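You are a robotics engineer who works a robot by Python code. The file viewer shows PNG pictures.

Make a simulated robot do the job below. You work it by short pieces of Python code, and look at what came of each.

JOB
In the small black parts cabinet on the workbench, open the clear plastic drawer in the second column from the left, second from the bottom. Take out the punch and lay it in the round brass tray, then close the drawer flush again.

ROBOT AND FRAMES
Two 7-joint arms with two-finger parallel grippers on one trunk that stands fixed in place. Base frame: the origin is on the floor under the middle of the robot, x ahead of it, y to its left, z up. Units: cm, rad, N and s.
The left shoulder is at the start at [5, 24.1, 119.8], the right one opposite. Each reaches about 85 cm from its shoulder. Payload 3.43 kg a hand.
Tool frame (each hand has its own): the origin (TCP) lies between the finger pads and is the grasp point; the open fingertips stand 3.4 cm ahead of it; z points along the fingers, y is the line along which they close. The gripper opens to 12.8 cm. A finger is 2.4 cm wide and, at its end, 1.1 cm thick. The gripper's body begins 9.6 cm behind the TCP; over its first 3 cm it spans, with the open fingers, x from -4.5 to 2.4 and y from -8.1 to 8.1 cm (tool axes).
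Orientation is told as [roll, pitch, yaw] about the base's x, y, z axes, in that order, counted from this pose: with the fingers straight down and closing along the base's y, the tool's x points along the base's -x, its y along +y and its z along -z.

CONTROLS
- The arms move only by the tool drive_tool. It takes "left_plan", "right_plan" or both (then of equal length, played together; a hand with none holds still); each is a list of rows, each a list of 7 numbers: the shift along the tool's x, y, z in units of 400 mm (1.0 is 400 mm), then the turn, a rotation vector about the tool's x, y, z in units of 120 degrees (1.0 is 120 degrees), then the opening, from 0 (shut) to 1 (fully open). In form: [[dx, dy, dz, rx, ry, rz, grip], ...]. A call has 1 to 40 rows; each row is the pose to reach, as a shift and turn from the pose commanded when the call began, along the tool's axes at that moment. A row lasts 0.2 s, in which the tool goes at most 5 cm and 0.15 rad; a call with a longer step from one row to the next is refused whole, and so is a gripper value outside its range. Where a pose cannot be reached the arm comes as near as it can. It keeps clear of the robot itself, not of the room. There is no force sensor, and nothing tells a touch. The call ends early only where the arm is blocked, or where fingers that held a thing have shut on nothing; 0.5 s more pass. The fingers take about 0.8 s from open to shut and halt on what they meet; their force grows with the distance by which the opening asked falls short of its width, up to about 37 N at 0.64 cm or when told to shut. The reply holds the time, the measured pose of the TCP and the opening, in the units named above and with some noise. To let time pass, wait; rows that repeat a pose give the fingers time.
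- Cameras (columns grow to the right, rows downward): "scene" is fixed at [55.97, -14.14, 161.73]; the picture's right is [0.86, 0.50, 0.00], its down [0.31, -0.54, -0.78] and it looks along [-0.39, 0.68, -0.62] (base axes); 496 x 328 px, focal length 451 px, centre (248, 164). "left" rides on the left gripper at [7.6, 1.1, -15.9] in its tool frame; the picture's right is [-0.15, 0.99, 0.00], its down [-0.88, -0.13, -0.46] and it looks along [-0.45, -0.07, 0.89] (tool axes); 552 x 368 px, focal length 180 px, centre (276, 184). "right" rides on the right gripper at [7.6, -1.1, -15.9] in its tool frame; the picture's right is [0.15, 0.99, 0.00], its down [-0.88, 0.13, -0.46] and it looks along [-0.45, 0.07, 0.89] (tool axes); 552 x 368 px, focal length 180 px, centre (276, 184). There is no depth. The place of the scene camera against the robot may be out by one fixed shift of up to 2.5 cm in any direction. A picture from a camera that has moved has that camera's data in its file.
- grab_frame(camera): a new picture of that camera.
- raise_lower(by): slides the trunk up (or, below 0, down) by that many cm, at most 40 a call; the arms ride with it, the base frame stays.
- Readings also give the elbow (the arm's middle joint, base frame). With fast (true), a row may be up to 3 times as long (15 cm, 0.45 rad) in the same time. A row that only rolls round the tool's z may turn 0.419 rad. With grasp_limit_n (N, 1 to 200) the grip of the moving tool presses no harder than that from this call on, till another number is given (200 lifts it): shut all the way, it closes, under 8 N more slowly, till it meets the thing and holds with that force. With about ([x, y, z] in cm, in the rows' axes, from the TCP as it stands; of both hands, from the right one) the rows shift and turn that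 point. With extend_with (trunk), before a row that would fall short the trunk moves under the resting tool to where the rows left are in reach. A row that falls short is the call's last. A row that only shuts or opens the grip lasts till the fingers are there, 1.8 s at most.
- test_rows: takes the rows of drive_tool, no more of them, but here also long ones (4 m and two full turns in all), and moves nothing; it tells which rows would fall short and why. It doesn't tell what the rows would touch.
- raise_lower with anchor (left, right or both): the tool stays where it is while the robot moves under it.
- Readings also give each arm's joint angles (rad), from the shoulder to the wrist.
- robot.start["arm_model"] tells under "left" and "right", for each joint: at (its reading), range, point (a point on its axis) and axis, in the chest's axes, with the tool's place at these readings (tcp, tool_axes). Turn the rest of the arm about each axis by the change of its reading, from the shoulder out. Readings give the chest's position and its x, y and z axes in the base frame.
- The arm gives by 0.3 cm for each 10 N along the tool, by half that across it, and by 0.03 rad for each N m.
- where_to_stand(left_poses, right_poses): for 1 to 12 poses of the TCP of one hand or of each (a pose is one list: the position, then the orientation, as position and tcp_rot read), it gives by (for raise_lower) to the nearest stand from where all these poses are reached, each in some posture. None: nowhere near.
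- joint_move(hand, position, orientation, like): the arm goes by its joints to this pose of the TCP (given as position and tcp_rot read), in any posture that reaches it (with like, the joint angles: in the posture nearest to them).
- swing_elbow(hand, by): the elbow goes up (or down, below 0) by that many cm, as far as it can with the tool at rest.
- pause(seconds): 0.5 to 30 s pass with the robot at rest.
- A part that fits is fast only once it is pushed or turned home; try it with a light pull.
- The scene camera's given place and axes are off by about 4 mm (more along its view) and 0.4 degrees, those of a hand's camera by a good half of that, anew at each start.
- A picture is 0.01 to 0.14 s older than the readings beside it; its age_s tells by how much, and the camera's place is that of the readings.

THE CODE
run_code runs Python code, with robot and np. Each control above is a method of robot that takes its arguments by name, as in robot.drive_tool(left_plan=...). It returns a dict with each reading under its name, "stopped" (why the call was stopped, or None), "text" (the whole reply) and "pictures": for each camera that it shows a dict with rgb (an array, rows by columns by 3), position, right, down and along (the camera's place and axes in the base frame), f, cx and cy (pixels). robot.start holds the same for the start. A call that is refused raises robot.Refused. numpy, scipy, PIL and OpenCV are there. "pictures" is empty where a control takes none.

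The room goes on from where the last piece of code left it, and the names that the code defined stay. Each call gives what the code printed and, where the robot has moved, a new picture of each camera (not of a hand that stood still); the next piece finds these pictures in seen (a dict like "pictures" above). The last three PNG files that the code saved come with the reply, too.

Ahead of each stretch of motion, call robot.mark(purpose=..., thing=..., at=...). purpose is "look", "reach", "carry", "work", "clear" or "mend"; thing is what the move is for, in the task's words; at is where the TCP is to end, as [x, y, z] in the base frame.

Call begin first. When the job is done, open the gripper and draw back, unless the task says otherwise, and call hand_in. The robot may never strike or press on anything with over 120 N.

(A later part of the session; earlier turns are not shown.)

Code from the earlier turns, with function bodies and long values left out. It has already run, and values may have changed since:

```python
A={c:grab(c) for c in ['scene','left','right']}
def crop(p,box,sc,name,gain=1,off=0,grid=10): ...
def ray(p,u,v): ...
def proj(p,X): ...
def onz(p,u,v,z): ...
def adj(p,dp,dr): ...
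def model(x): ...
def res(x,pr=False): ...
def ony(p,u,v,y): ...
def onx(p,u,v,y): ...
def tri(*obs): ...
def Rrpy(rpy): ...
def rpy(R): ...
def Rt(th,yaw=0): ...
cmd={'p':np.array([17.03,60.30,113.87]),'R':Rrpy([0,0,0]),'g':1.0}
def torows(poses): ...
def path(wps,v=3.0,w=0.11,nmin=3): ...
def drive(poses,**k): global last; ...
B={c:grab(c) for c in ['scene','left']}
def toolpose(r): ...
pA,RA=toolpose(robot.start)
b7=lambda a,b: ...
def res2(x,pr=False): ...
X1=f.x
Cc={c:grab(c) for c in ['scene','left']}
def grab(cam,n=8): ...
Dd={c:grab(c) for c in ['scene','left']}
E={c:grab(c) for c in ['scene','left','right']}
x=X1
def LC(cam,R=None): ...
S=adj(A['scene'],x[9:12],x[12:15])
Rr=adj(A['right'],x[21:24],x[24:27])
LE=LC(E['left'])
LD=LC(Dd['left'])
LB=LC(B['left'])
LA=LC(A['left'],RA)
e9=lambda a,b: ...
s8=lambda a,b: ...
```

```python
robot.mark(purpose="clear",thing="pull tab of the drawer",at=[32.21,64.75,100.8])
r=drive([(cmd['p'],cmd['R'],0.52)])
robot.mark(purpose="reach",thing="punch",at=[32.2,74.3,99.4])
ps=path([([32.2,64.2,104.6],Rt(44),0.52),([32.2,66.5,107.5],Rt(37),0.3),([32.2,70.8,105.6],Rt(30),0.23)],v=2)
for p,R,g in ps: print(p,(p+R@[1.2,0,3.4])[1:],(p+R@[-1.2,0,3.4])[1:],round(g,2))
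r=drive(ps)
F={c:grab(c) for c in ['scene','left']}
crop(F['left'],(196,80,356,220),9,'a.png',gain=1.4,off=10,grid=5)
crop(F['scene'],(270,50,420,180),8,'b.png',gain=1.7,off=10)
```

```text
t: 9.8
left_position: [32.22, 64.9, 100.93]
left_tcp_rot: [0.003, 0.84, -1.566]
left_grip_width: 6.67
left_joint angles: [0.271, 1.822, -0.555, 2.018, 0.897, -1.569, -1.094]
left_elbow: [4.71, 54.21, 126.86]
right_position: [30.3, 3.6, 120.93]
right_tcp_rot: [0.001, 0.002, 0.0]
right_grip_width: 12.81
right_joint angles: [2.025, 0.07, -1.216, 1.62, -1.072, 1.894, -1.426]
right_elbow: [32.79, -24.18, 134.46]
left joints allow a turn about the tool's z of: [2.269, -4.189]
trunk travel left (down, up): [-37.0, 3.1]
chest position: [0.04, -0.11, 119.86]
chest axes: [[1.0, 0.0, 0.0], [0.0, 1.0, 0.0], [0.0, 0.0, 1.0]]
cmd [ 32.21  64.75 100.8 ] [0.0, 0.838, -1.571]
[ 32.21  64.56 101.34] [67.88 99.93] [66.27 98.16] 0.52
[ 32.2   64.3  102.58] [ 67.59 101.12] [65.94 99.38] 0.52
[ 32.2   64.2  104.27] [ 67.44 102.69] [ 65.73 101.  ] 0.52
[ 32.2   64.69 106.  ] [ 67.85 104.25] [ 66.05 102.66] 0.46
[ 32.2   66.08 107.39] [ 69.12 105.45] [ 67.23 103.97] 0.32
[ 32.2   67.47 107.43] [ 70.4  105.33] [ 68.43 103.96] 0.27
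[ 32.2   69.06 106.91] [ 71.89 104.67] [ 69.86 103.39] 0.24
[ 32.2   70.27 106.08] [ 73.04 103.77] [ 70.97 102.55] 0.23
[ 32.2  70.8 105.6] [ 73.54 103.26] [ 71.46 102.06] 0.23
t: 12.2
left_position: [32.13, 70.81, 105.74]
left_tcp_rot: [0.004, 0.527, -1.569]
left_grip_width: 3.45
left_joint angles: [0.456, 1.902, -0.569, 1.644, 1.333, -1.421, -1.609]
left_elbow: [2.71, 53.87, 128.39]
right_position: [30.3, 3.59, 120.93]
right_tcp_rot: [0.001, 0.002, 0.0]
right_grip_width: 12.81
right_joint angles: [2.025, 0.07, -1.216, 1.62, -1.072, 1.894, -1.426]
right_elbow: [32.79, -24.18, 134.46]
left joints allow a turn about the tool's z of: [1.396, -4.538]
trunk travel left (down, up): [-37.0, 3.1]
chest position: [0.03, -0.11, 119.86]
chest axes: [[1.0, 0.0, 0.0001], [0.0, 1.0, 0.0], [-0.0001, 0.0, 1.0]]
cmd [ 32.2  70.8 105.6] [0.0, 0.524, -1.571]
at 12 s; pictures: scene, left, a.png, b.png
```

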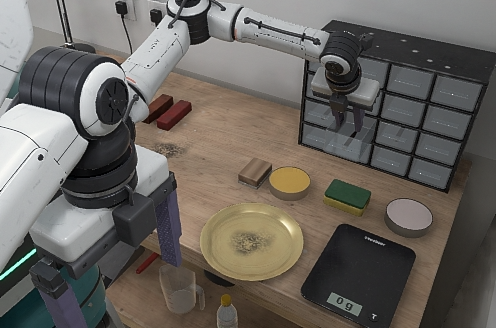

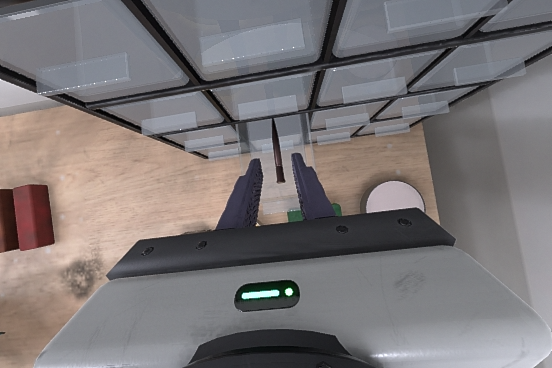

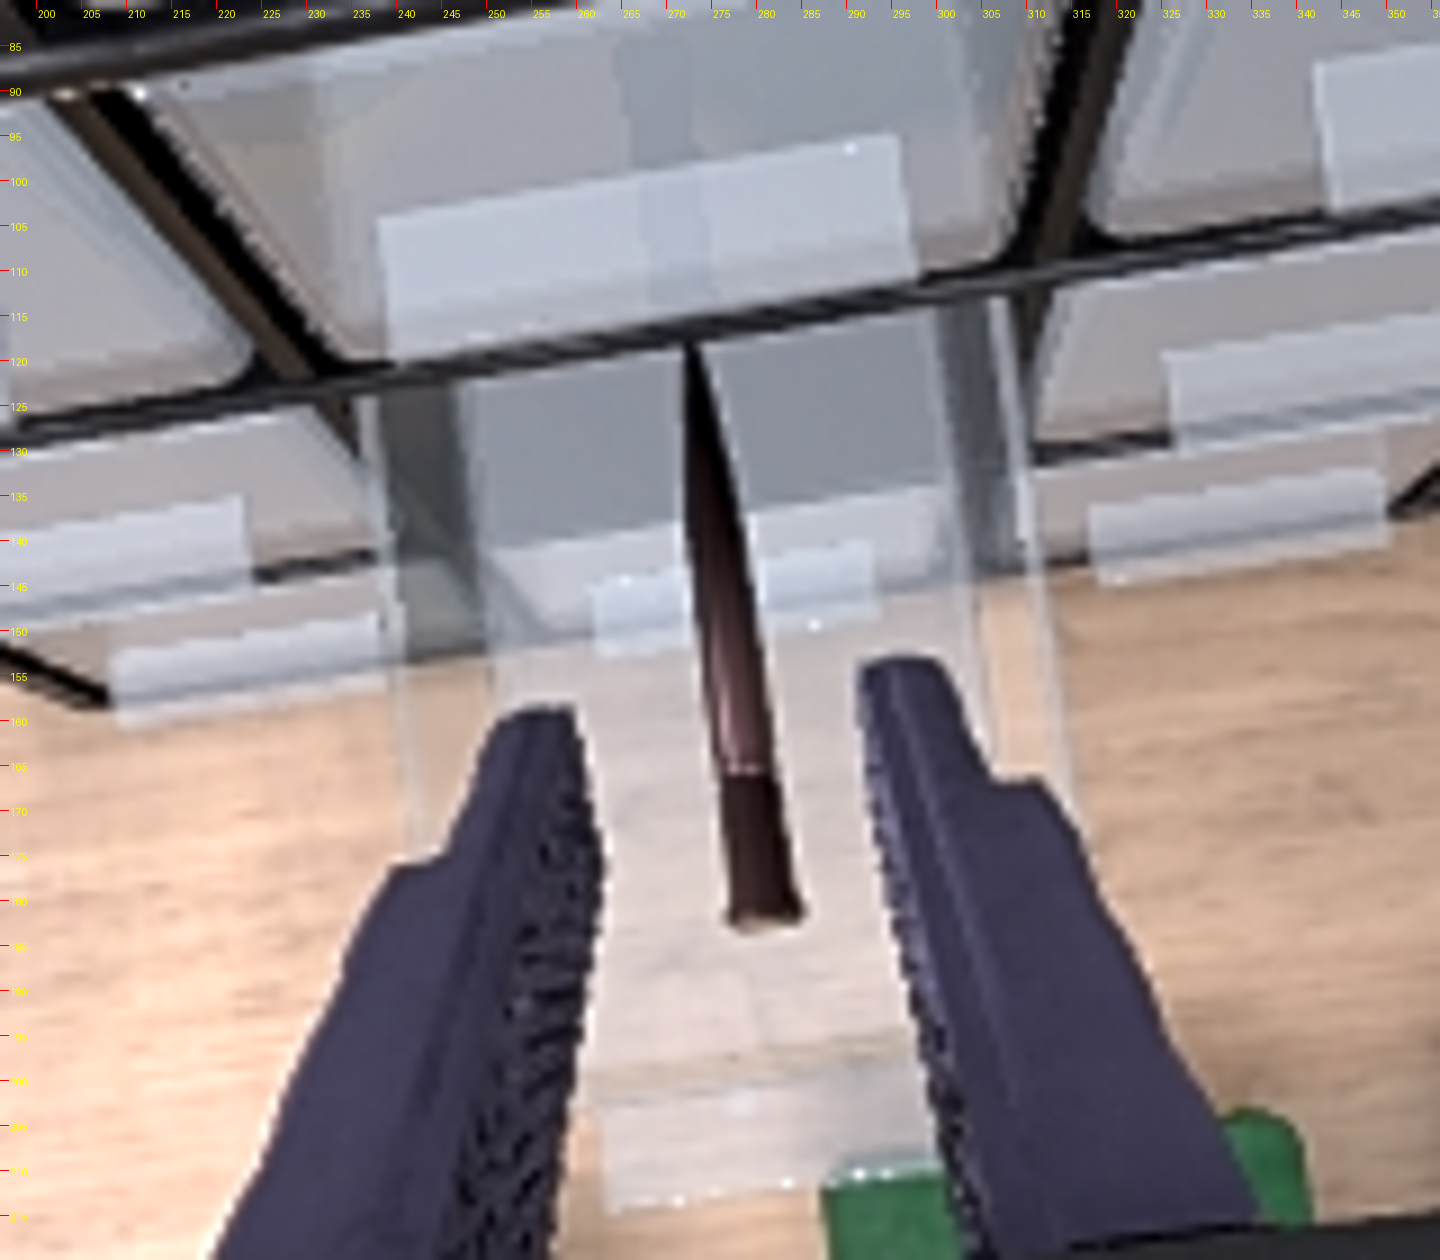

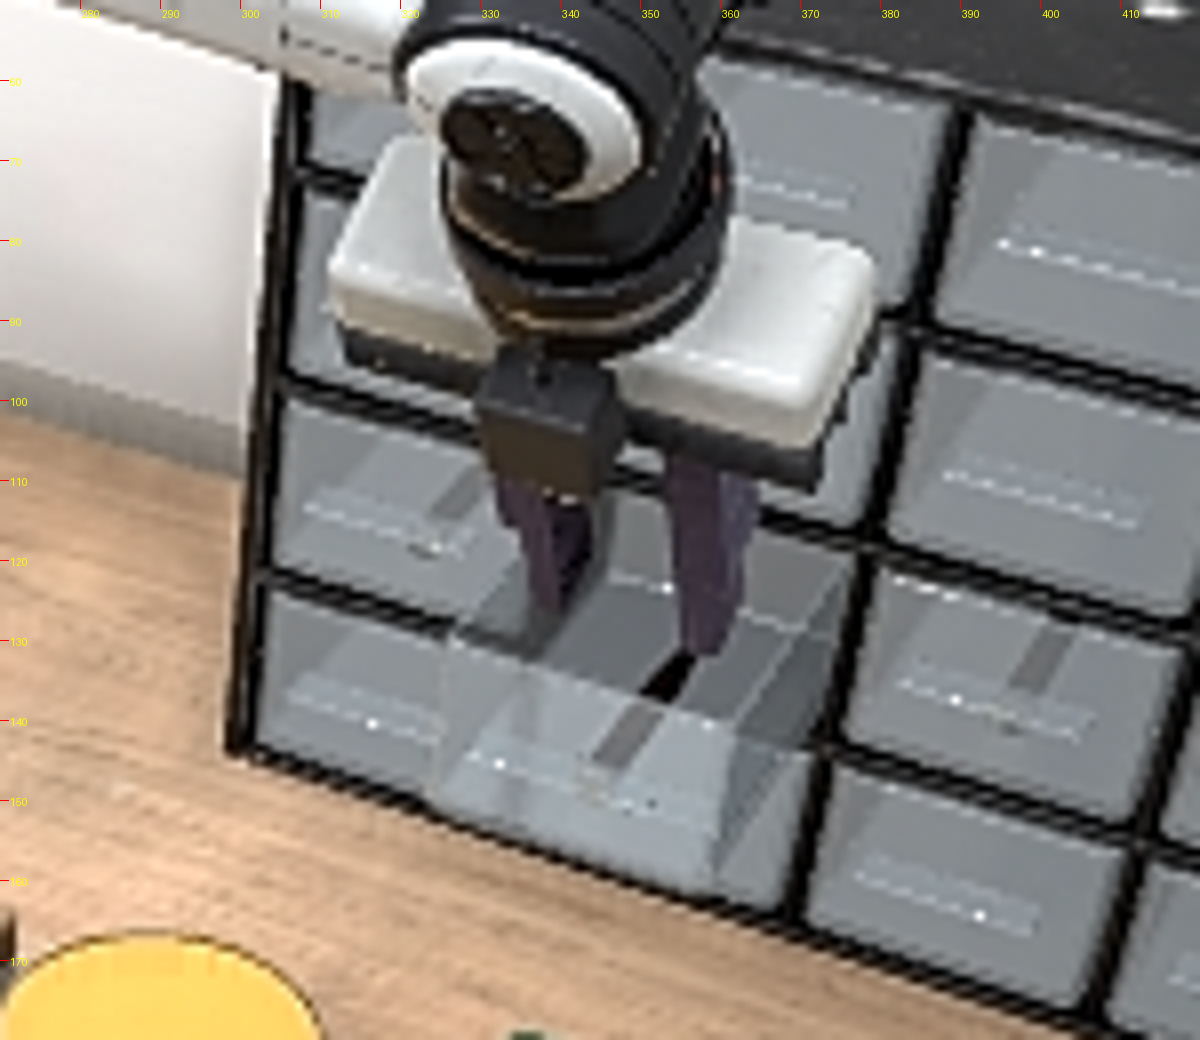

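```python
LF=LC(F['left']); f9=lambda a,b:(196+a/9,80+b/9); t8=lambda a,b:(270+a/8,50+b/8)
print(cmd['R'].T@(F['left']['position']-cmd['p']))
print('tab FL',tri((LF,*f9(607,1215)),(LE,*e9(497,980)),(S,*t8(468,762))))
print('tab BL',tri((LF,*f9(602,1110)),(LE,*e9(495,872))))
print('tab0 BR',tri((LF,*f9(243,494)),(LE,*e9(190,338)),(LB,*b7(352,558))))
print('tab2 BL',tri((LF,*f9(1162,352)),(LE,*e9(1130,180)),(LB,*b7(1058,452))))
print('head',tri((LF,*f9(765,916)),(LE,*e9(715,773)),(S,*t8(592,785))))
print('head',tri((LF,*f9(765,916)),(LE,*e9(715,773))))
print('ring top',tri((LF,*f9(745,771)),(LE,*e9(697,627))))
print('tip',tri((LF,*f9(689,325)),(LE,*e9(660,258)),(S,*s8(713,458))))
print('drawer front corners',[ony(S,*t8(*q),68.5) for q in [(447,636),(733,727),(714,884),(433,795)]])
print('floor back',tri((LE,*e9(432,252)),(S,*t8(610,573))),tri((LE,*e9(878,178)),(S,*t8(835,640))))
for z in (96,96.3,96.6): print(z,[onz(LF,*f9(*q),z) for q in [(765,916),(745,771),(722,590),(700,400)]])
crop(F['scene'],(316,105,386,170),16,'a.png',gain=2.6,off=45,grid=5)
```

```text
[  7.59   0.97 -16.14]
tab FL (array([29.48, 66.8 , 99.38]), [array([ 0.5, -1.2]), array([1.1, 2. ]), array([-0.5, -0.9])])
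tab BL (array([ 29.58,  68.23, 100.  ]), [array([-0.2,  0. ]), array([ 0.2, -0.1])])
tab0 BR (array([25.3 , 78.16, 99.7 ]), [array([0.2, 0.2]), array([0.1, 0.2]), array([-0.2, -0.4])])
tab2 BL (array([39.21, 78.12, 99.79]), [array([0.2, 0.1]), array([-0.1,  0.2]), array([-0.1, -0.3])])
head (array([32.22, 71.02, 96.78]), [array([-0.1, -0.7]), array([0.1, 1.7]), array([ 0.3, -0.6])])
head (array([32.26, 70.88, 97.41]), [array([ 0.1, -0. ]), array([-0.1,  0. ])])
ring top (array([32.25, 73.21, 97.7 ]), [array([ 0., -0.]), array([-0., -0.])])
tip (array([32.32, 80.94, 97.08]), [array([ 0.2, -0.6]), array([0.4, 1.6]), array([-0.1, -0.7])])
drawer front corners [array([ 27.94,  68.5 , 102.01]), array([ 36.58,  68.5 , 101.9 ]), array([36.9 , 68.5 , 96.41]), array([28.14, 68.5 , 96.33])]
floor back (array([27.82, 84.81, 94.93]), [array([-0.3,  0.3]), array([ 0.2, -0.1])]) (array([36.06, 82.51, 96.61]), [array([-0.4,  1.6]), array([ 0.6, -0.7])])
96 [array([32.2 , 70.97, 96.  ]), array([32.19, 73.48, 96.  ]), array([32.21, 76.64, 96.  ]), array([32.26, 79.99, 96.  ])]
96.3 [array([32.21, 70.95, 96.3 ]), array([32.2 , 73.43, 96.3 ]), array([32.22, 76.56, 96.3 ]), array([32.27, 79.88, 96.3 ])]
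96.6 [array([32.22, 70.93, 96.6 ]), array([32.21, 73.38, 96.6 ]), array([32.22, 76.48, 96.6 ]), array([32.28, 79.76, 96.6 ])]
at 12 s; pictures: a.png
```

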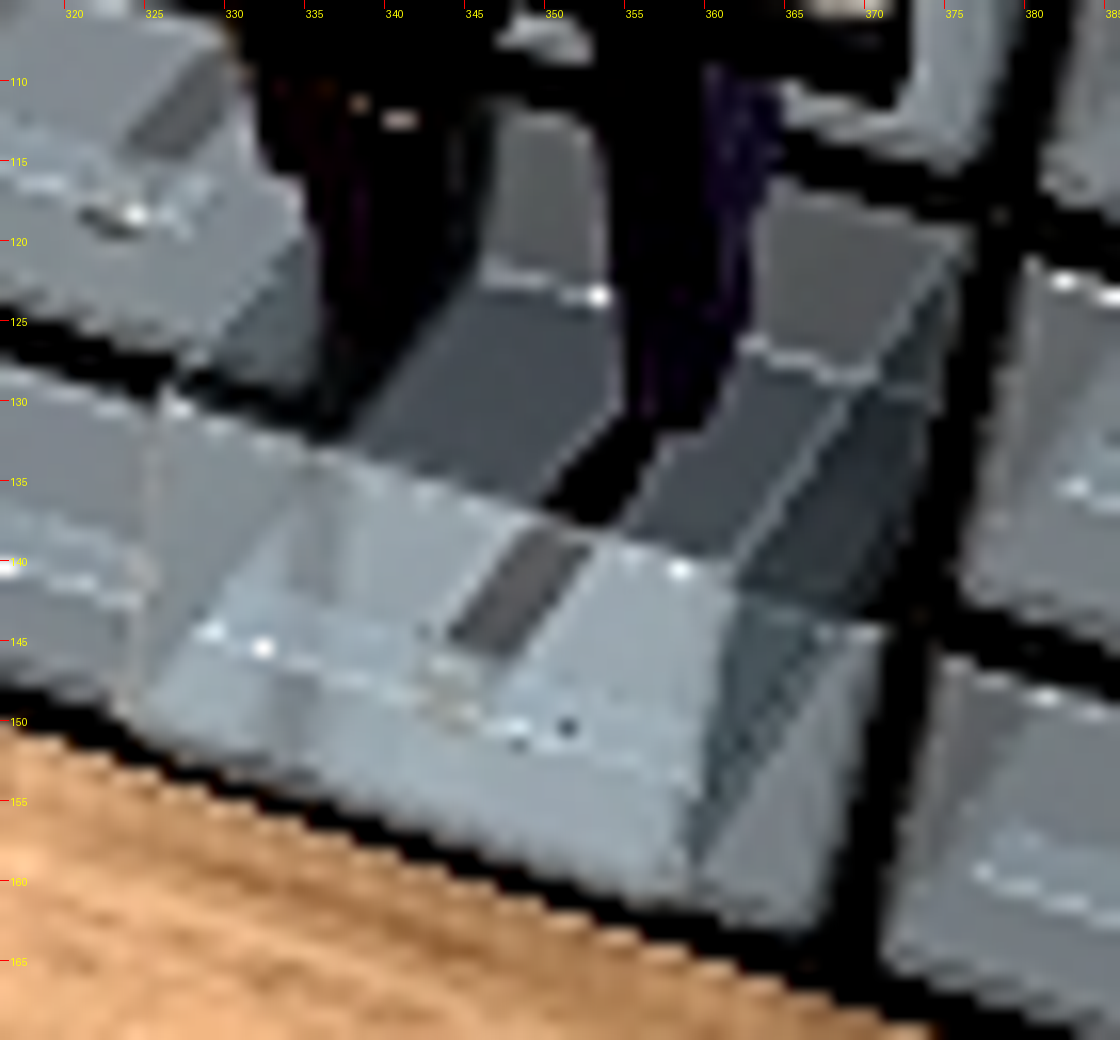

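```python
u16=lambda a,b:(316+a/16,105+b/16)
print('head',tri((LF,*f9(765,916)),(S,*u16(452,697))))
print('tab FL',tri((LF,*f9(607,1215)),(S,*u16(195,630))))
print('tab2 FL',tri((LF,*f9(1172,452)),(S,*t8(897,683))))
print('tab0 FR',tri((LF,*f9(253,593)),(S,*t8(455,553))))
print('front top/bottom',[ony(S,*u16(*q),68.3) for q in [(165,398),(738,583),(700,903),(120,722)]])
p,R=toolpose(last)
print([proj(S,p+R@[-1.2,yy,3.4]) for yy in (-2.8,-1.72,1.72,2.8)], t8(535,612),t8(562,616),t8(690,655),t8(722,658))
for z in (95.3,95.6,95.9): print(z,[onz(LF,*f9(*q),z) for q in [(470,385),(935,310),(492,690),(972,630)]])
print([onz(LF,*f9(*q),102.1) for q in [(360,410),(1008,300),(405,850),(1078,790)]])
```

```text
head (array([32.24, 70.94, 96.55]), [array([ 0.2, -0.1]), array([-0.1, -0. ])])
tab FL (array([29.49, 66.68, 99.49]), [array([ 0.6, -0.2]), array([-0.3, -0.1])])
tab2 FL (array([39.21, 76.79, 99.32]), [array([-0.1,  0.1]), array([ 0.1, -0. ])])
tab0 FR (array([25.09, 76.78, 99.28]), [array([-0.2,  0. ]), array([0.1, 0.1])])
front top/bottom [array([ 28.13,  68.3 , 102.09]), array([ 36.77,  68.3 , 101.93]), array([37.1 , 68.3 , 96.35]), array([28.08, 68.3 , 96.21])]
[array([336.43, 124.38]), array([340.77, 125.66]), array([354.82, 129.81]), array([359.31, 131.13])] (336.875, 126.5) (340.25, 127.0) (356.25, 131.875) (360.25, 132.25)
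95.3 [array([28.19, 81.19, 95.3 ]), array([36.56, 81.22, 95.3 ]), array([27.9 , 75.65, 95.3 ]), array([36.41, 75.48, 95.3 ])]
95.6 [array([28.24, 81.06, 95.6 ]), array([36.52, 81.09, 95.6 ]), array([27.95, 75.59, 95.6 ]), array([36.38, 75.41, 95.6 ])]
95.9 [array([28.29, 80.93, 95.9 ]), array([36.48, 80.96, 95.9 ]), array([28.01, 75.52, 95.9 ]), array([36.34, 75.35, 95.9 ])]
[array([ 27.82,  78.19, 102.1 ]), array([ 36.69,  78.3 , 102.1 ]), array([ 27.71,  72.11, 102.1 ]), array([ 36.68,  71.67, 102.1 ])]
at 12 s; pictures: none, as the robot has not moved
```

```python
robot.mark(purpose="reach",thing="punch",at=[32.22,74.35,99.55])
r=drive(path([([32.22,74.35,99.55],Rt(30),0.23)],v=1.6))
G_={c:grab(c) for c in ['scene','left']}
crop(G_['left'],(216,110,336,220),11,'a.png',gain=1.4,off=10,grid=5)
crop(G_['scene'],(316,105,386,170),16,'b.png',gain=2.2,off=20,grid=5)
```

```text
t: 14.0
left_position: [32.06, 74.28, 100.03]
left_tcp_rot: [0.002, 0.528, -1.569]
left_grip_width: 3.06
left_joint angles: [0.421, 1.819, -0.67, 1.517, 1.276, -1.274, -1.641]
left_elbow: [3.58, 54.82, 126.28]
right_position: [30.21, 3.59, 120.87]
right_tcp_rot: [0.003, 0.002, 0.0]
right_grip_width: 12.81
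right_joint angles: [2.025, 0.07, -1.216, 1.62, -1.072, 1.894, -1.426]
right_elbow: [32.79, -24.18, 134.46]
left joints allow a turn about the tool's z of: [1.396, -4.712]
trunk travel left (down, up): [-37.0, 3.1]
chest position: [-0.13, -0.06, 119.75]
chest axes: [[1.0, 0.0, 0.0005], [0.0, 1.0, 0.001], [-0.0005, -0.001, 1.0]]
cmd [32.22 74.35 99.55] [0.0, 0.524, -1.571]
at 14 s; pictures: scene, left, a.png, b.png
```

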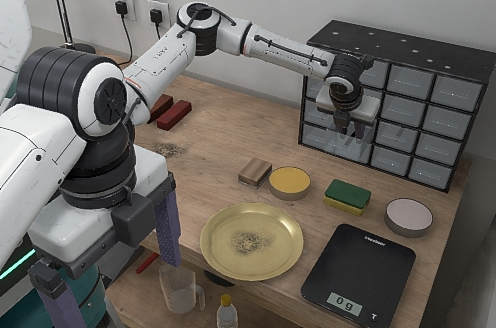

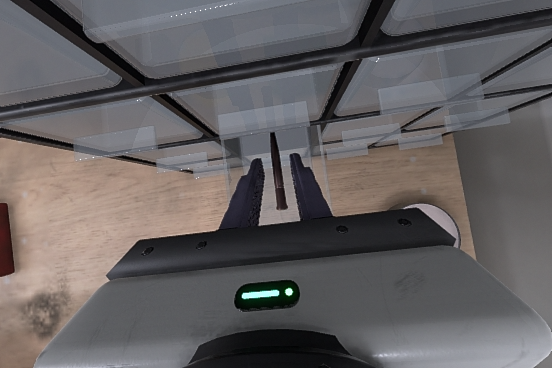

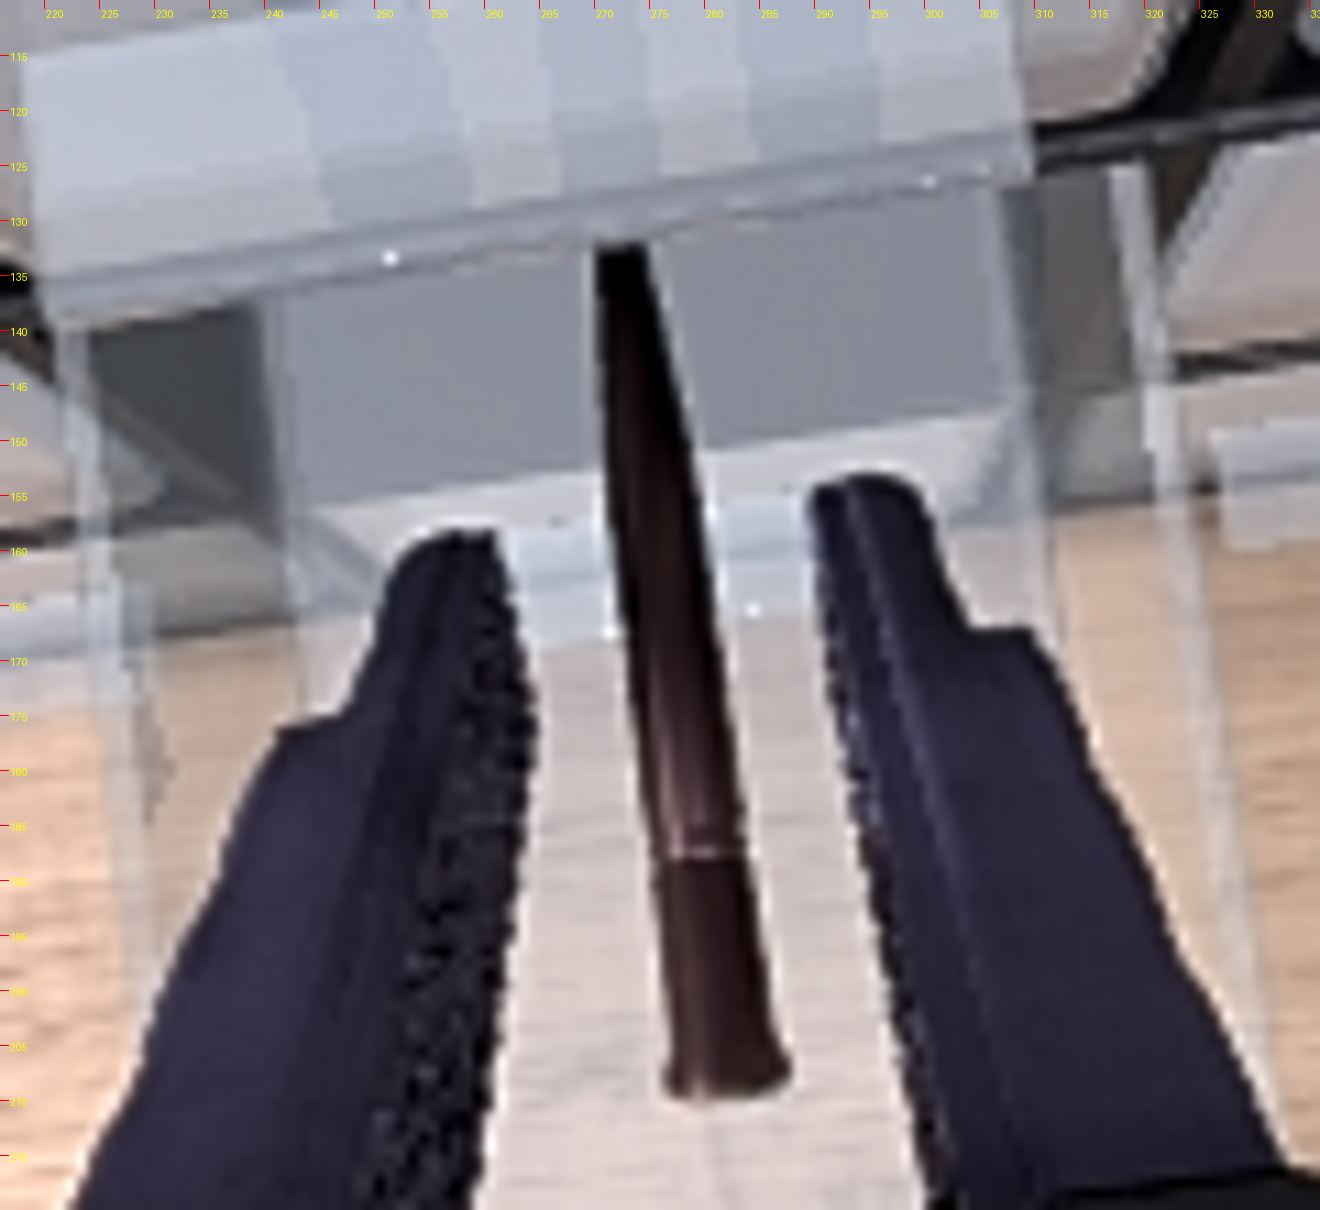

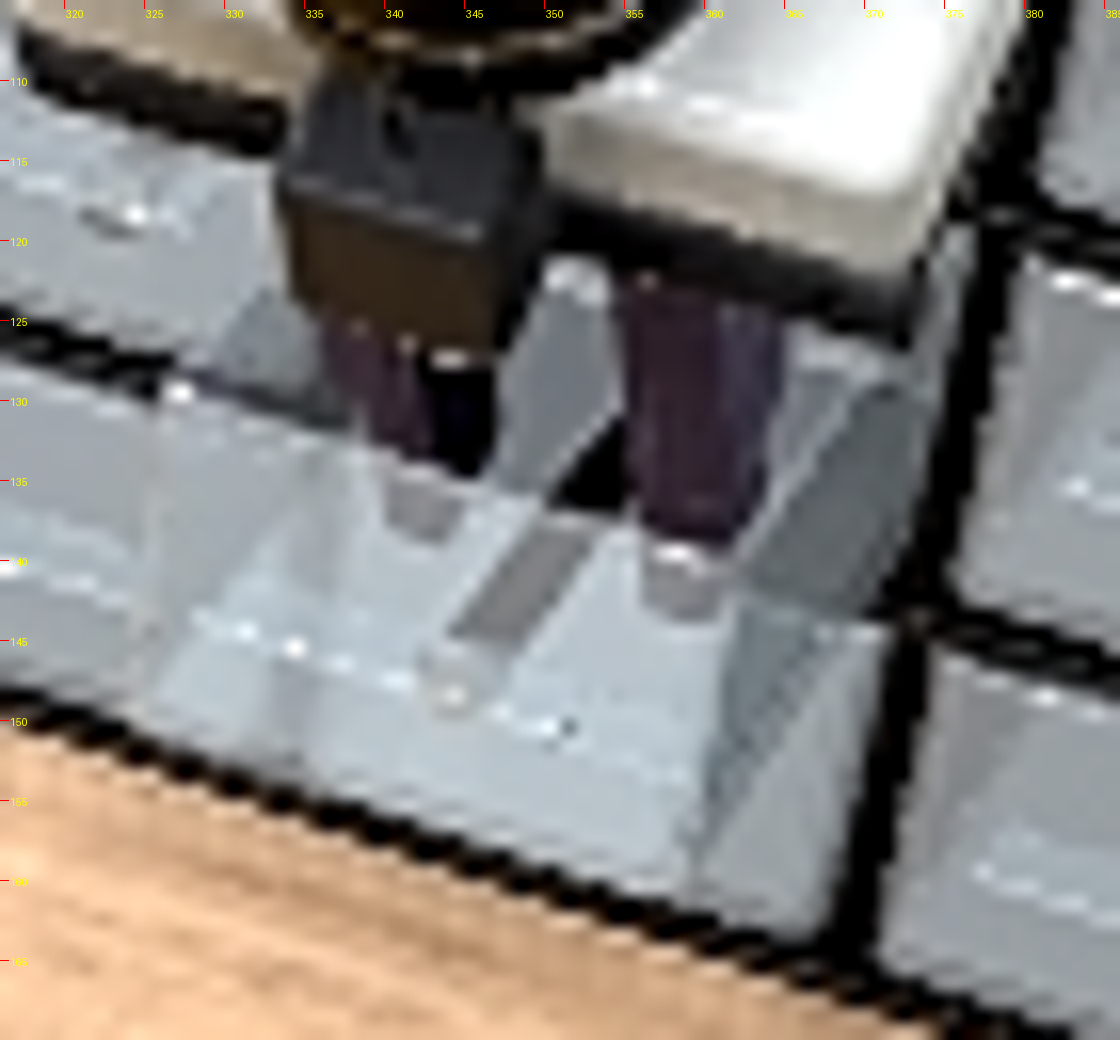

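```python
robot.mark(purpose="reach",thing="punch",at=[32.22,74.28,100.0])
q=np.array([32.22,74.28,100.0])
r=drive([(q,Rt(30),0.2),(q,Rt(30),0.0)],grasp_limit_n=25)
H={c:grab(c) for c in ['scene','left']}
crop(H['left'],(216,110,336,220),9,'a.png',gain=1.4,off=10,grid=5)
crop(H['scene'],(316,105,386,170),14,'b.png',gain=2.2,off=20,grid=5)
```

```text
t: 15.4
left_position: [32.24, 74.21, 100.12]
left_tcp_rot: [0.0, 0.521, -1.574]
left_grip_width: 0.96
left_joint angles: [0.422, 1.819, -0.661, 1.515, 1.283, -1.286, -1.649]
left_elbow: [3.58, 54.82, 126.28]
right_position: [30.24, 3.72, 120.89]
right_tcp_rot: [0.001, 0.002, 0.0]
right_grip_width: 12.81
right_joint angles: [2.025, 0.07, -1.216, 1.62, -1.072, 1.894, -1.426]
right_elbow: [32.79, -24.18, 134.46]
left joints allow a turn about the tool's z of: [1.396, -4.712]
trunk travel left (down, up): [-37.0, 3.1]
chest position: [0.08, 0.01, 119.84]
chest axes: [[1.0, 0.0, 0.0], [0.0, 1.0, 0.0], [0.0, 0.0, 1.0]]
cmd [ 32.22  74.28 100.  ] [0.0, 0.524, -1.571]
at 15 s; pictures: scene, left, a.png, b.png
```

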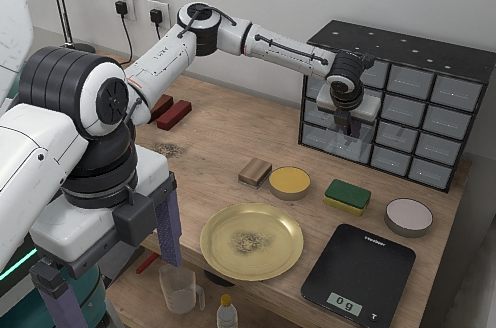

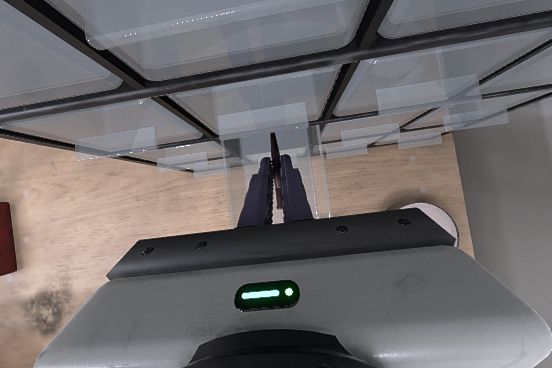

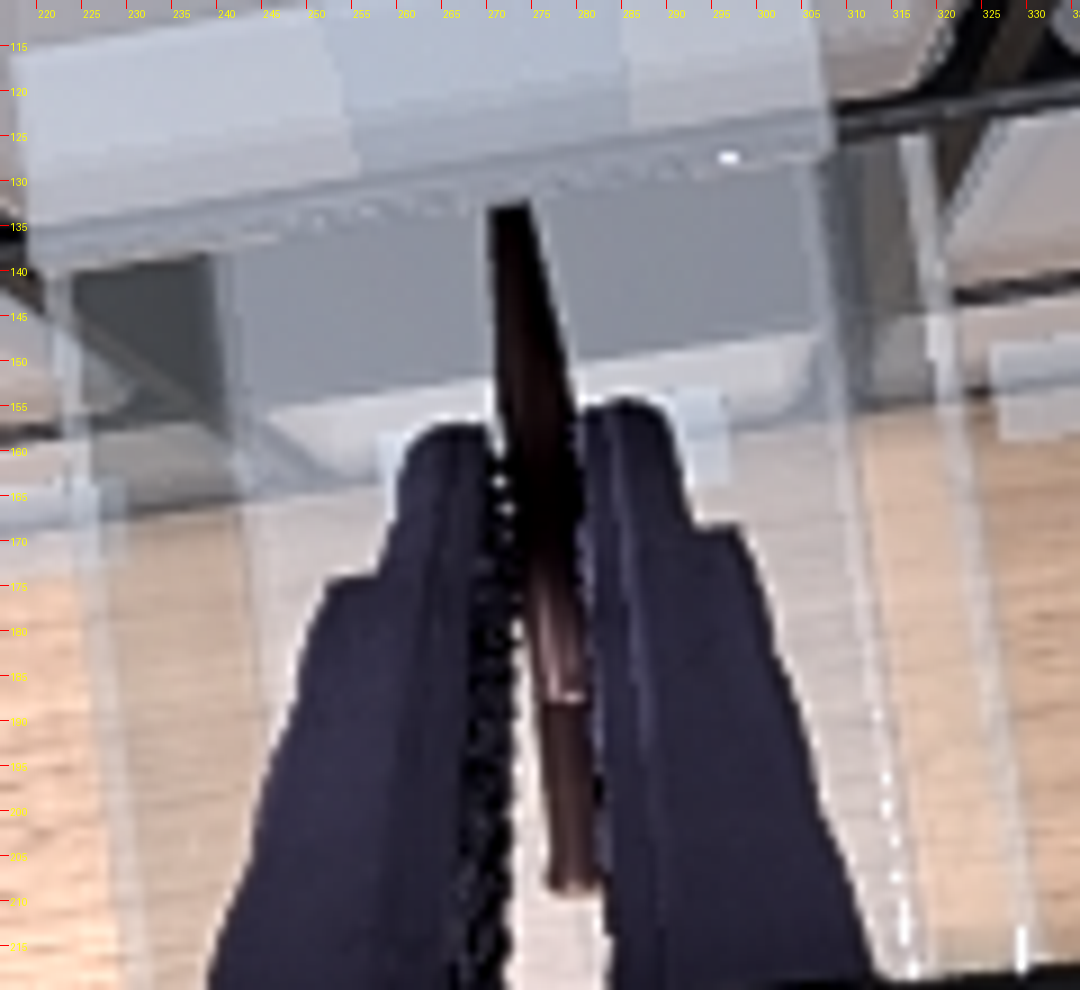

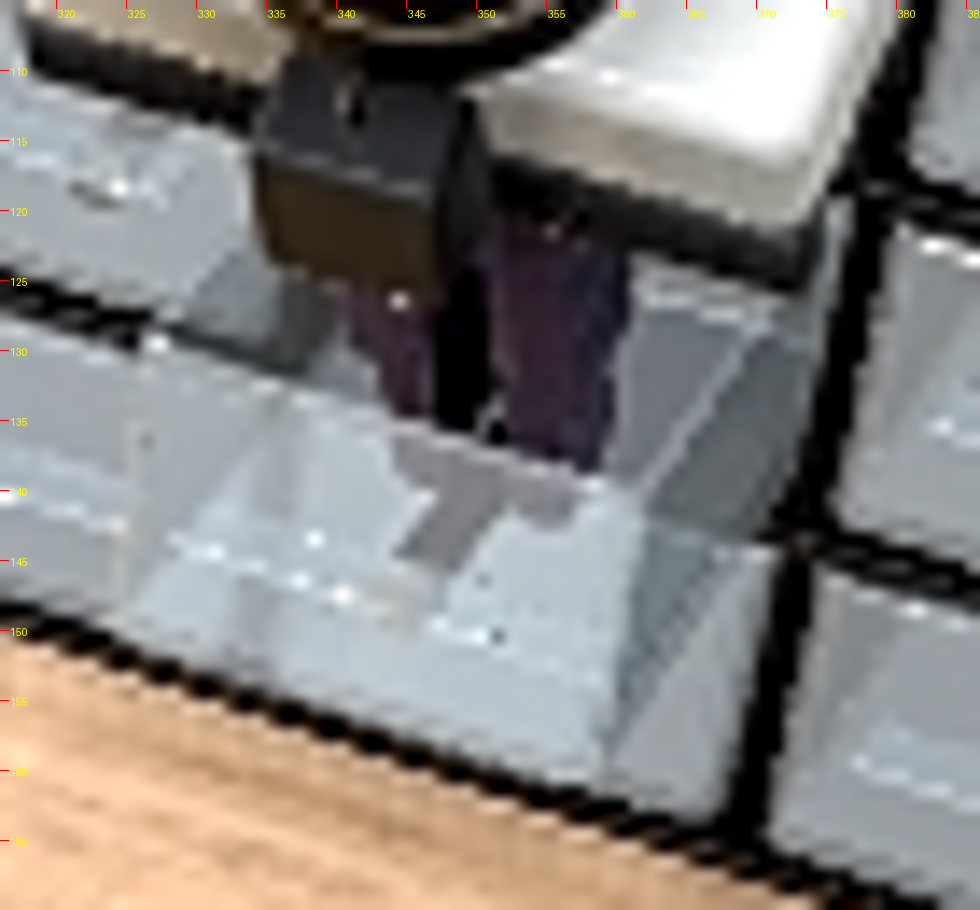

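```python
gp=cmd['R'].T@(np.array([32.22,75.2,96.95])-cmd['p'])
hd=cmd['R'].T@(np.array([32.22,71.1,96.95])-cmd['p']); tp=cmd['R'].T@(np.array([32.22,81.7,96.95])-cmd['p'])
def gw(g,th,yaw=0,grip=0.0):
    R=Rt(th,yaw); return (np.array(g)-R@gp,R,grip)
def segd(a,b,c):
    t=np.clip((c-a)@(b-a)/((b-a)@(b-a)),0,1); return np.linalg.norm(a+t*(b-a)-c)
def chk(ps):
    for p,R,g in ps:
        h=(p+R@hd)[1:];t=(p+R@tp)[1:];c=(p+R@[7.6,1,-15.9])[1:]
        fb=[(p+R@[-1.2,0,3.4])[1:],(p+R@[-1.6,0,-9])[1:]]; ff=[(p+R@[1.2,0,3.4])[1:],(p+R@[1.6,0,-9])[1:]]; bd=[(p+R@[2.4,0,-9.6])[1:],(p+R@[4,0,-15])[1:]]
        wall=np.array([68.8,102.7])
        print('head',h,'tip',t,'cam',c,'wall %.1f shelf %.1f fingerwall %.1f fingertab %.1f bodytab %.1f bodytop %.1f'%(segd(h,t,wall)-.7,segd(h,t,np.array([78.3,102.3]))-.3,segd(*fb,wall),segd(*ff,np.array([76.5,107])),segd(*bd,np.array([76.5,114.4])),segd(*bd,np.array([78.4,117.3]))))
ps1=path([gw([32.22,74.6,99.3],22),gw([32.22,73.9,102.0],11)],v=1.3,w=0.06); chk(ps1)
sv=dict(cmd); 
w2=[gw([32.22,71.8,103.6],11),gw([32.22,69,105.6],12),gw([31.5,62,107],17,5),gw([27.5,49,103],26,25),gw([24.3,41.8,94],30,35),gw([24.3,41.8,88.6],30,35)]
print(robot.test_rows(left_plan=torows(ps1+w2))['text'])
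```

```text
head [71.03 97.3 ] tip [81.63 97.13] cam [ 73.16 117.88] wall 5.1 shelf 4.8 fingerwall 2.1 fingertab 3.8 bodytab 5.7 bodytop 8.2
head [70.86 98.12] tip [81.45 97.55] cam [ 73.78 118.61] wall 4.3 shelf 4.3 fingerwall 2.6 fingertab 3.3 bodytab 5.1 bodytop 7.5
head [70.64 99.28] tip [81.18 98.12] cam [ 74.7  119.58] wall 3.2 shelf 3.5 fingerwall 3.2 fingertab 2.8 bodytab 4.3 bodytop 6.6
head [ 70.46 100.37] tip [80.91 98.62] cam [ 75.65 120.41] wall 2.2 shelf 2.9 fingerwall 3.6 fingertab 2.3 bodytab 3.6 bodytop 5.7
head [ 70.29 101.42] tip [80.63 99.09] cam [ 76.59 121.14] wall 1.3 shelf 2.3 fingerwall 4.0 fingertab 1.9 bodytab 3.0 bodytop 5.0
head [ 70.14 102.43] tip [80.33 99.52] cam [ 77.54 121.76] wall 0.7 shelf 1.8 fingerwall 4.2 fingertab 1.6 bodytab 2.5 bodytop 4.2
head [ 70.05 103.08] tip [80.13 99.78] cam [ 78.18 122.11] wall 0.6 shelf 1.5 fingerwall 4.3 fingertab 1.5 bodytab 2.2 bodytop 3.8
head [ 70.02 103.33] tip [80.05 99.88] cam [ 78.45 122.24] wall 0.7 shelf 1.4 fingerwall 4.3 fingertab 1.4 bodytab 2.1 bodytop 3.6
every row is in reach
at 15 s; pictures: scene
```

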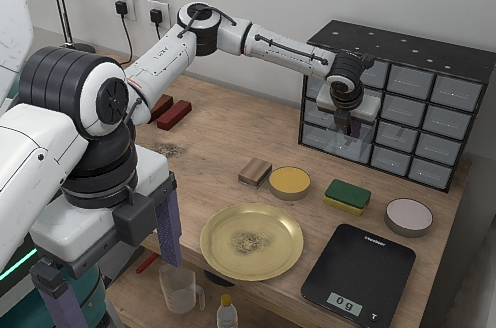

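```python
fin=gw([24.3,41.8,88.7],30,35)
robot.mark(purpose="carry",thing="punch, to the round brass tray",at=[float(v) for v in fin[0]])
r=drive(path([gw([32.22,74.8,99.3],22),gw([32.22,74.15,102.0],11)],v=1.3,w=0.06))
I={c:grab(c) for c in ['scene','left']}
crop(I['left'],(216,110,336,220),9,'a.png',gain=1.4,off=10,grid=5)
crop(I['scene'],(316,90,396,165),13,'b.png',gain=2.0,off=10,grid=5)
p,R=toolpose(last); print(proj(S,p+R@hd),proj(S,p+R@tp))
```

```text
t: 17.4
left_position: [32.17, 74.31, 105.22]
left_tcp_rot: [0.002, 0.196, -1.573]
left_grip_width: 0.96
left_joint angles: [0.496, 1.517, -0.103, 1.121, 1.169, -1.805, -2.093]
left_elbow: [7.83, 55.19, 119.28]
right_position: [30.24, 3.71, 120.9]
right_tcp_rot: [0.001, 0.002, 0.0]
right_grip_width: 12.81
right_joint angles: [2.025, 0.07, -1.216, 1.62, -1.072, 1.894, -1.426]
right_elbow: [32.79, -24.18, 134.46]
left joints allow a turn about the tool's z of: [0.873, -5.236]
trunk travel left (down, up): [-37.0, 3.1]
chest position: [0.07, -0.0, 119.84]
chest axes: [[1.0, 0.0, 0.0001], [0.0, 1.0, 0.0001], [-0.0001, -0.0001, 1.0]]
cmd [ 32.22  74.27 105.18] [0.0, 0.192, -1.571]
[346.71 126.02] [359.43 118.02]
at 17 s; pictures: scene, left, a.png, b.png
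```

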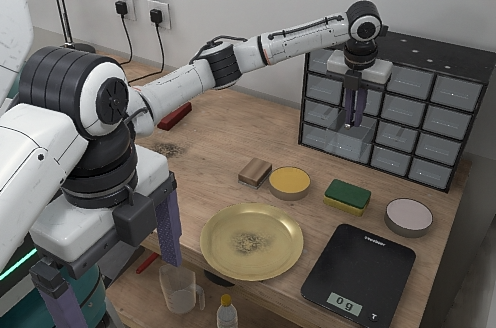

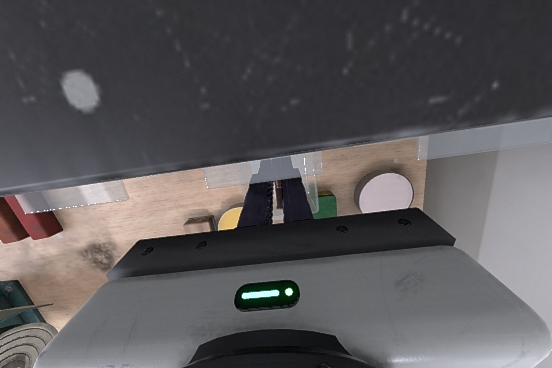

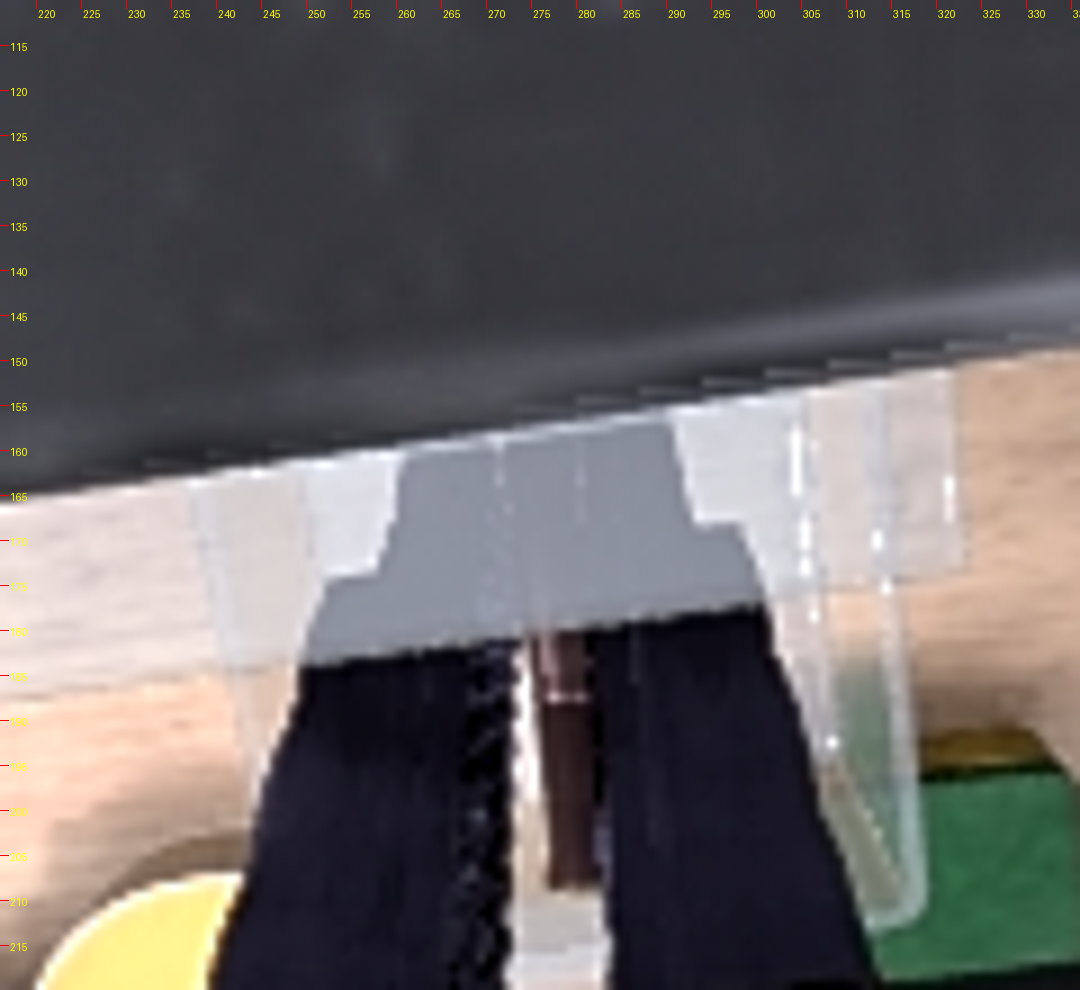

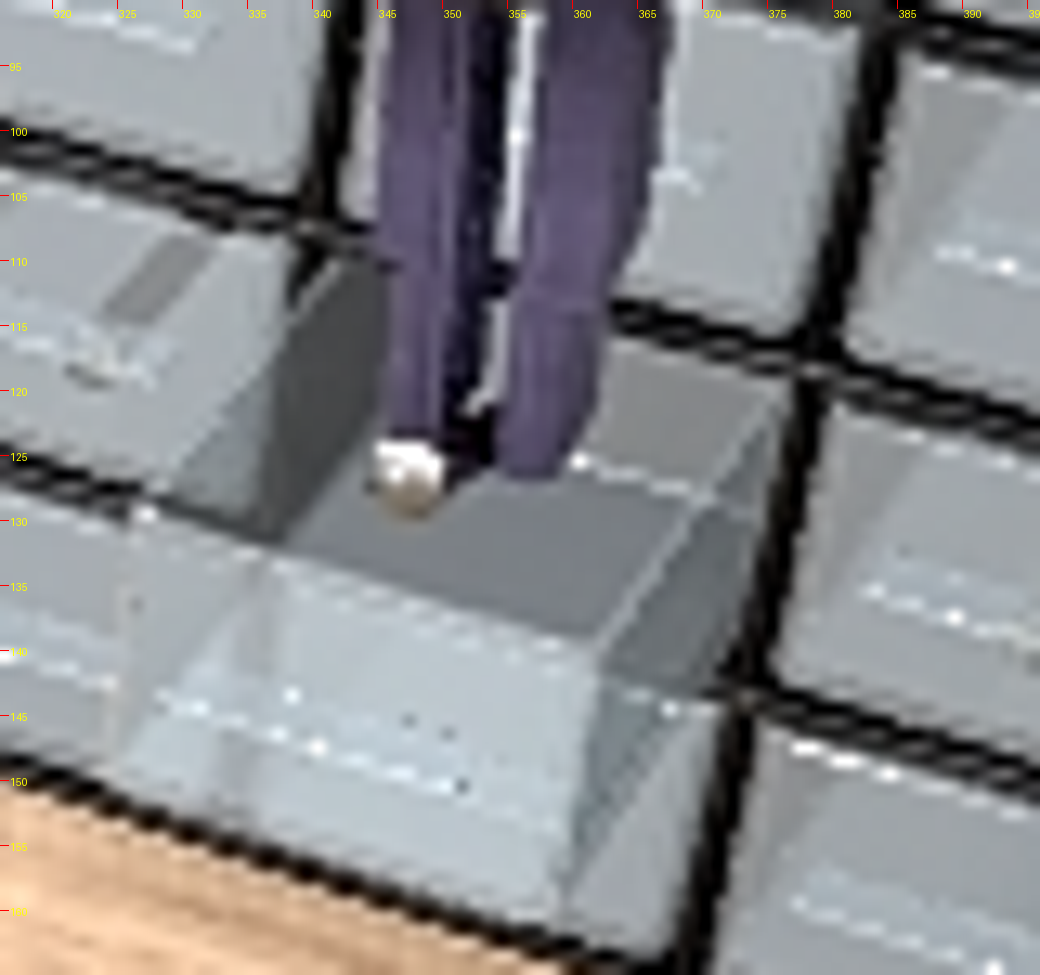

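```python
ps=path([gw([32.22,71.9,103.6],11),gw([32.22,69,105.5],12),gw([31.5,62,106.5],16,4),gw([27.5,49,102.5],26,25),gw([24.3,41.8,92.2],30,35)],v=2.4,w=0.1)
chk(ps[:8]); t=robot.test_rows(left_plan=torows(ps))['text']; print(len(ps),t)
if 'every row' in t:
    r=drive(ps)
    J={c:grab(c) for c in ['scene','left','right']}
    crop(J['left'],(156,70,396,250),6,'a.png',gain=1.0,off=0,grid=10)
    crop(J['scene'],(180,150,320,300),8,'b.png',gain=1.4,off=0,grid=10)
    crop(J['right'],(360,50,500,180),8,'c.png',gain=1.3,off=0,grid=10)
```

```text
head [ 69.75 103.72] tip [ 79.78 100.27] cam [ 78.18 122.62] wall 0.7 shelf 1.1 fingerwall 4.2 fingertab 1.6 bodytab 2.5 bodytop 3.9
head [ 68.48 104.62] tip [ 78.5  101.17] cam [ 76.91 123.53] wall 1.0 shelf 0.7 fingerwall 3.1 fingertab 2.7 bodytab 4.0 bodytop 5.3
head [ 66.6 106. ] tip [ 76.64 102.61] cam [ 74.91 124.95] wall 1.7 shelf 1.4 fingerwall 2.0 fingertab 4.4 bodytab 6.4 bodytop 7.4
head [ 64.62 106.87] tip [ 74.72 103.63] cam [ 72.65 125.95] wall 2.0 shelf 3.5 fingerwall 2.6 fingertab 6.2 bodytab 8.7 bodytop 9.6
head [ 62.43 107.26] tip [ 72.58 104.21] cam [ 70.1  126.49] wall 1.8 shelf 5.7 fingerwall 4.1 fingertab 8.2 bodytab 11.1 bodytop 12.1
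head [ 60.15 107.47] tip [ 70.37 104.67] cam [ 67.39 126.88] wall 1.6 shelf 8.0 fingerwall 6.0 fingertab 10.5 bodytab 13.6 bodytop 14.6
head [ 57.94 107.49] tip [ 68.2  104.93] cam [ 64.72 127.06] wall 1.6 shelf 10.1 fingerwall 8.0 fingertab 12.7 bodytab 16.0 bodytop 17.1
head [ 55.76 107.23] tip [ 66.04 104.95] cam [ 62.04 126.98] wall 2.9 shelf 12.2 fingerwall 10.0 fingertab 14.9 bodytab 18.3 bodytop 19.6
20 every row is in reach
t: 21.9
left_position: [24.98, 40.84, 95.3]
left_tcp_rot: [-0.004, 0.523, -0.963]
left_grip_width: 0.96
left_joint angles: [-0.572, 2.14, 0.213, 2.321, 1.658, -1.468, -0.014]
left_elbow: [16.01, 49.99, 132.89]
right_position: [30.23, 3.72, 120.89]
right_tcp_rot: [0.001, 0.002, 0.0]
right_grip_width: 12.81
right_joint angles: [2.025, 0.07, -1.216, 1.62, -1.072, 1.894, -1.426]
right_elbow: [32.79, -24.18, 134.46]
left joints allow a turn about the tool's z of: [2.967, -2.967]
trunk travel left (down, up): [-37.0, 3.1]
chest position: [0.07, 0.01, 119.84]
chest axes: [[1.0, 0.0, 0.0001], [0.0, 1.0, 0.0], [-0.0001, 0.0, 1.0]]
cmd [24.83 41.05 95.25] [0.0, 0.524, -0.96]
at 22 s; pictures: scene, left, a.png, b.png, c.png
```

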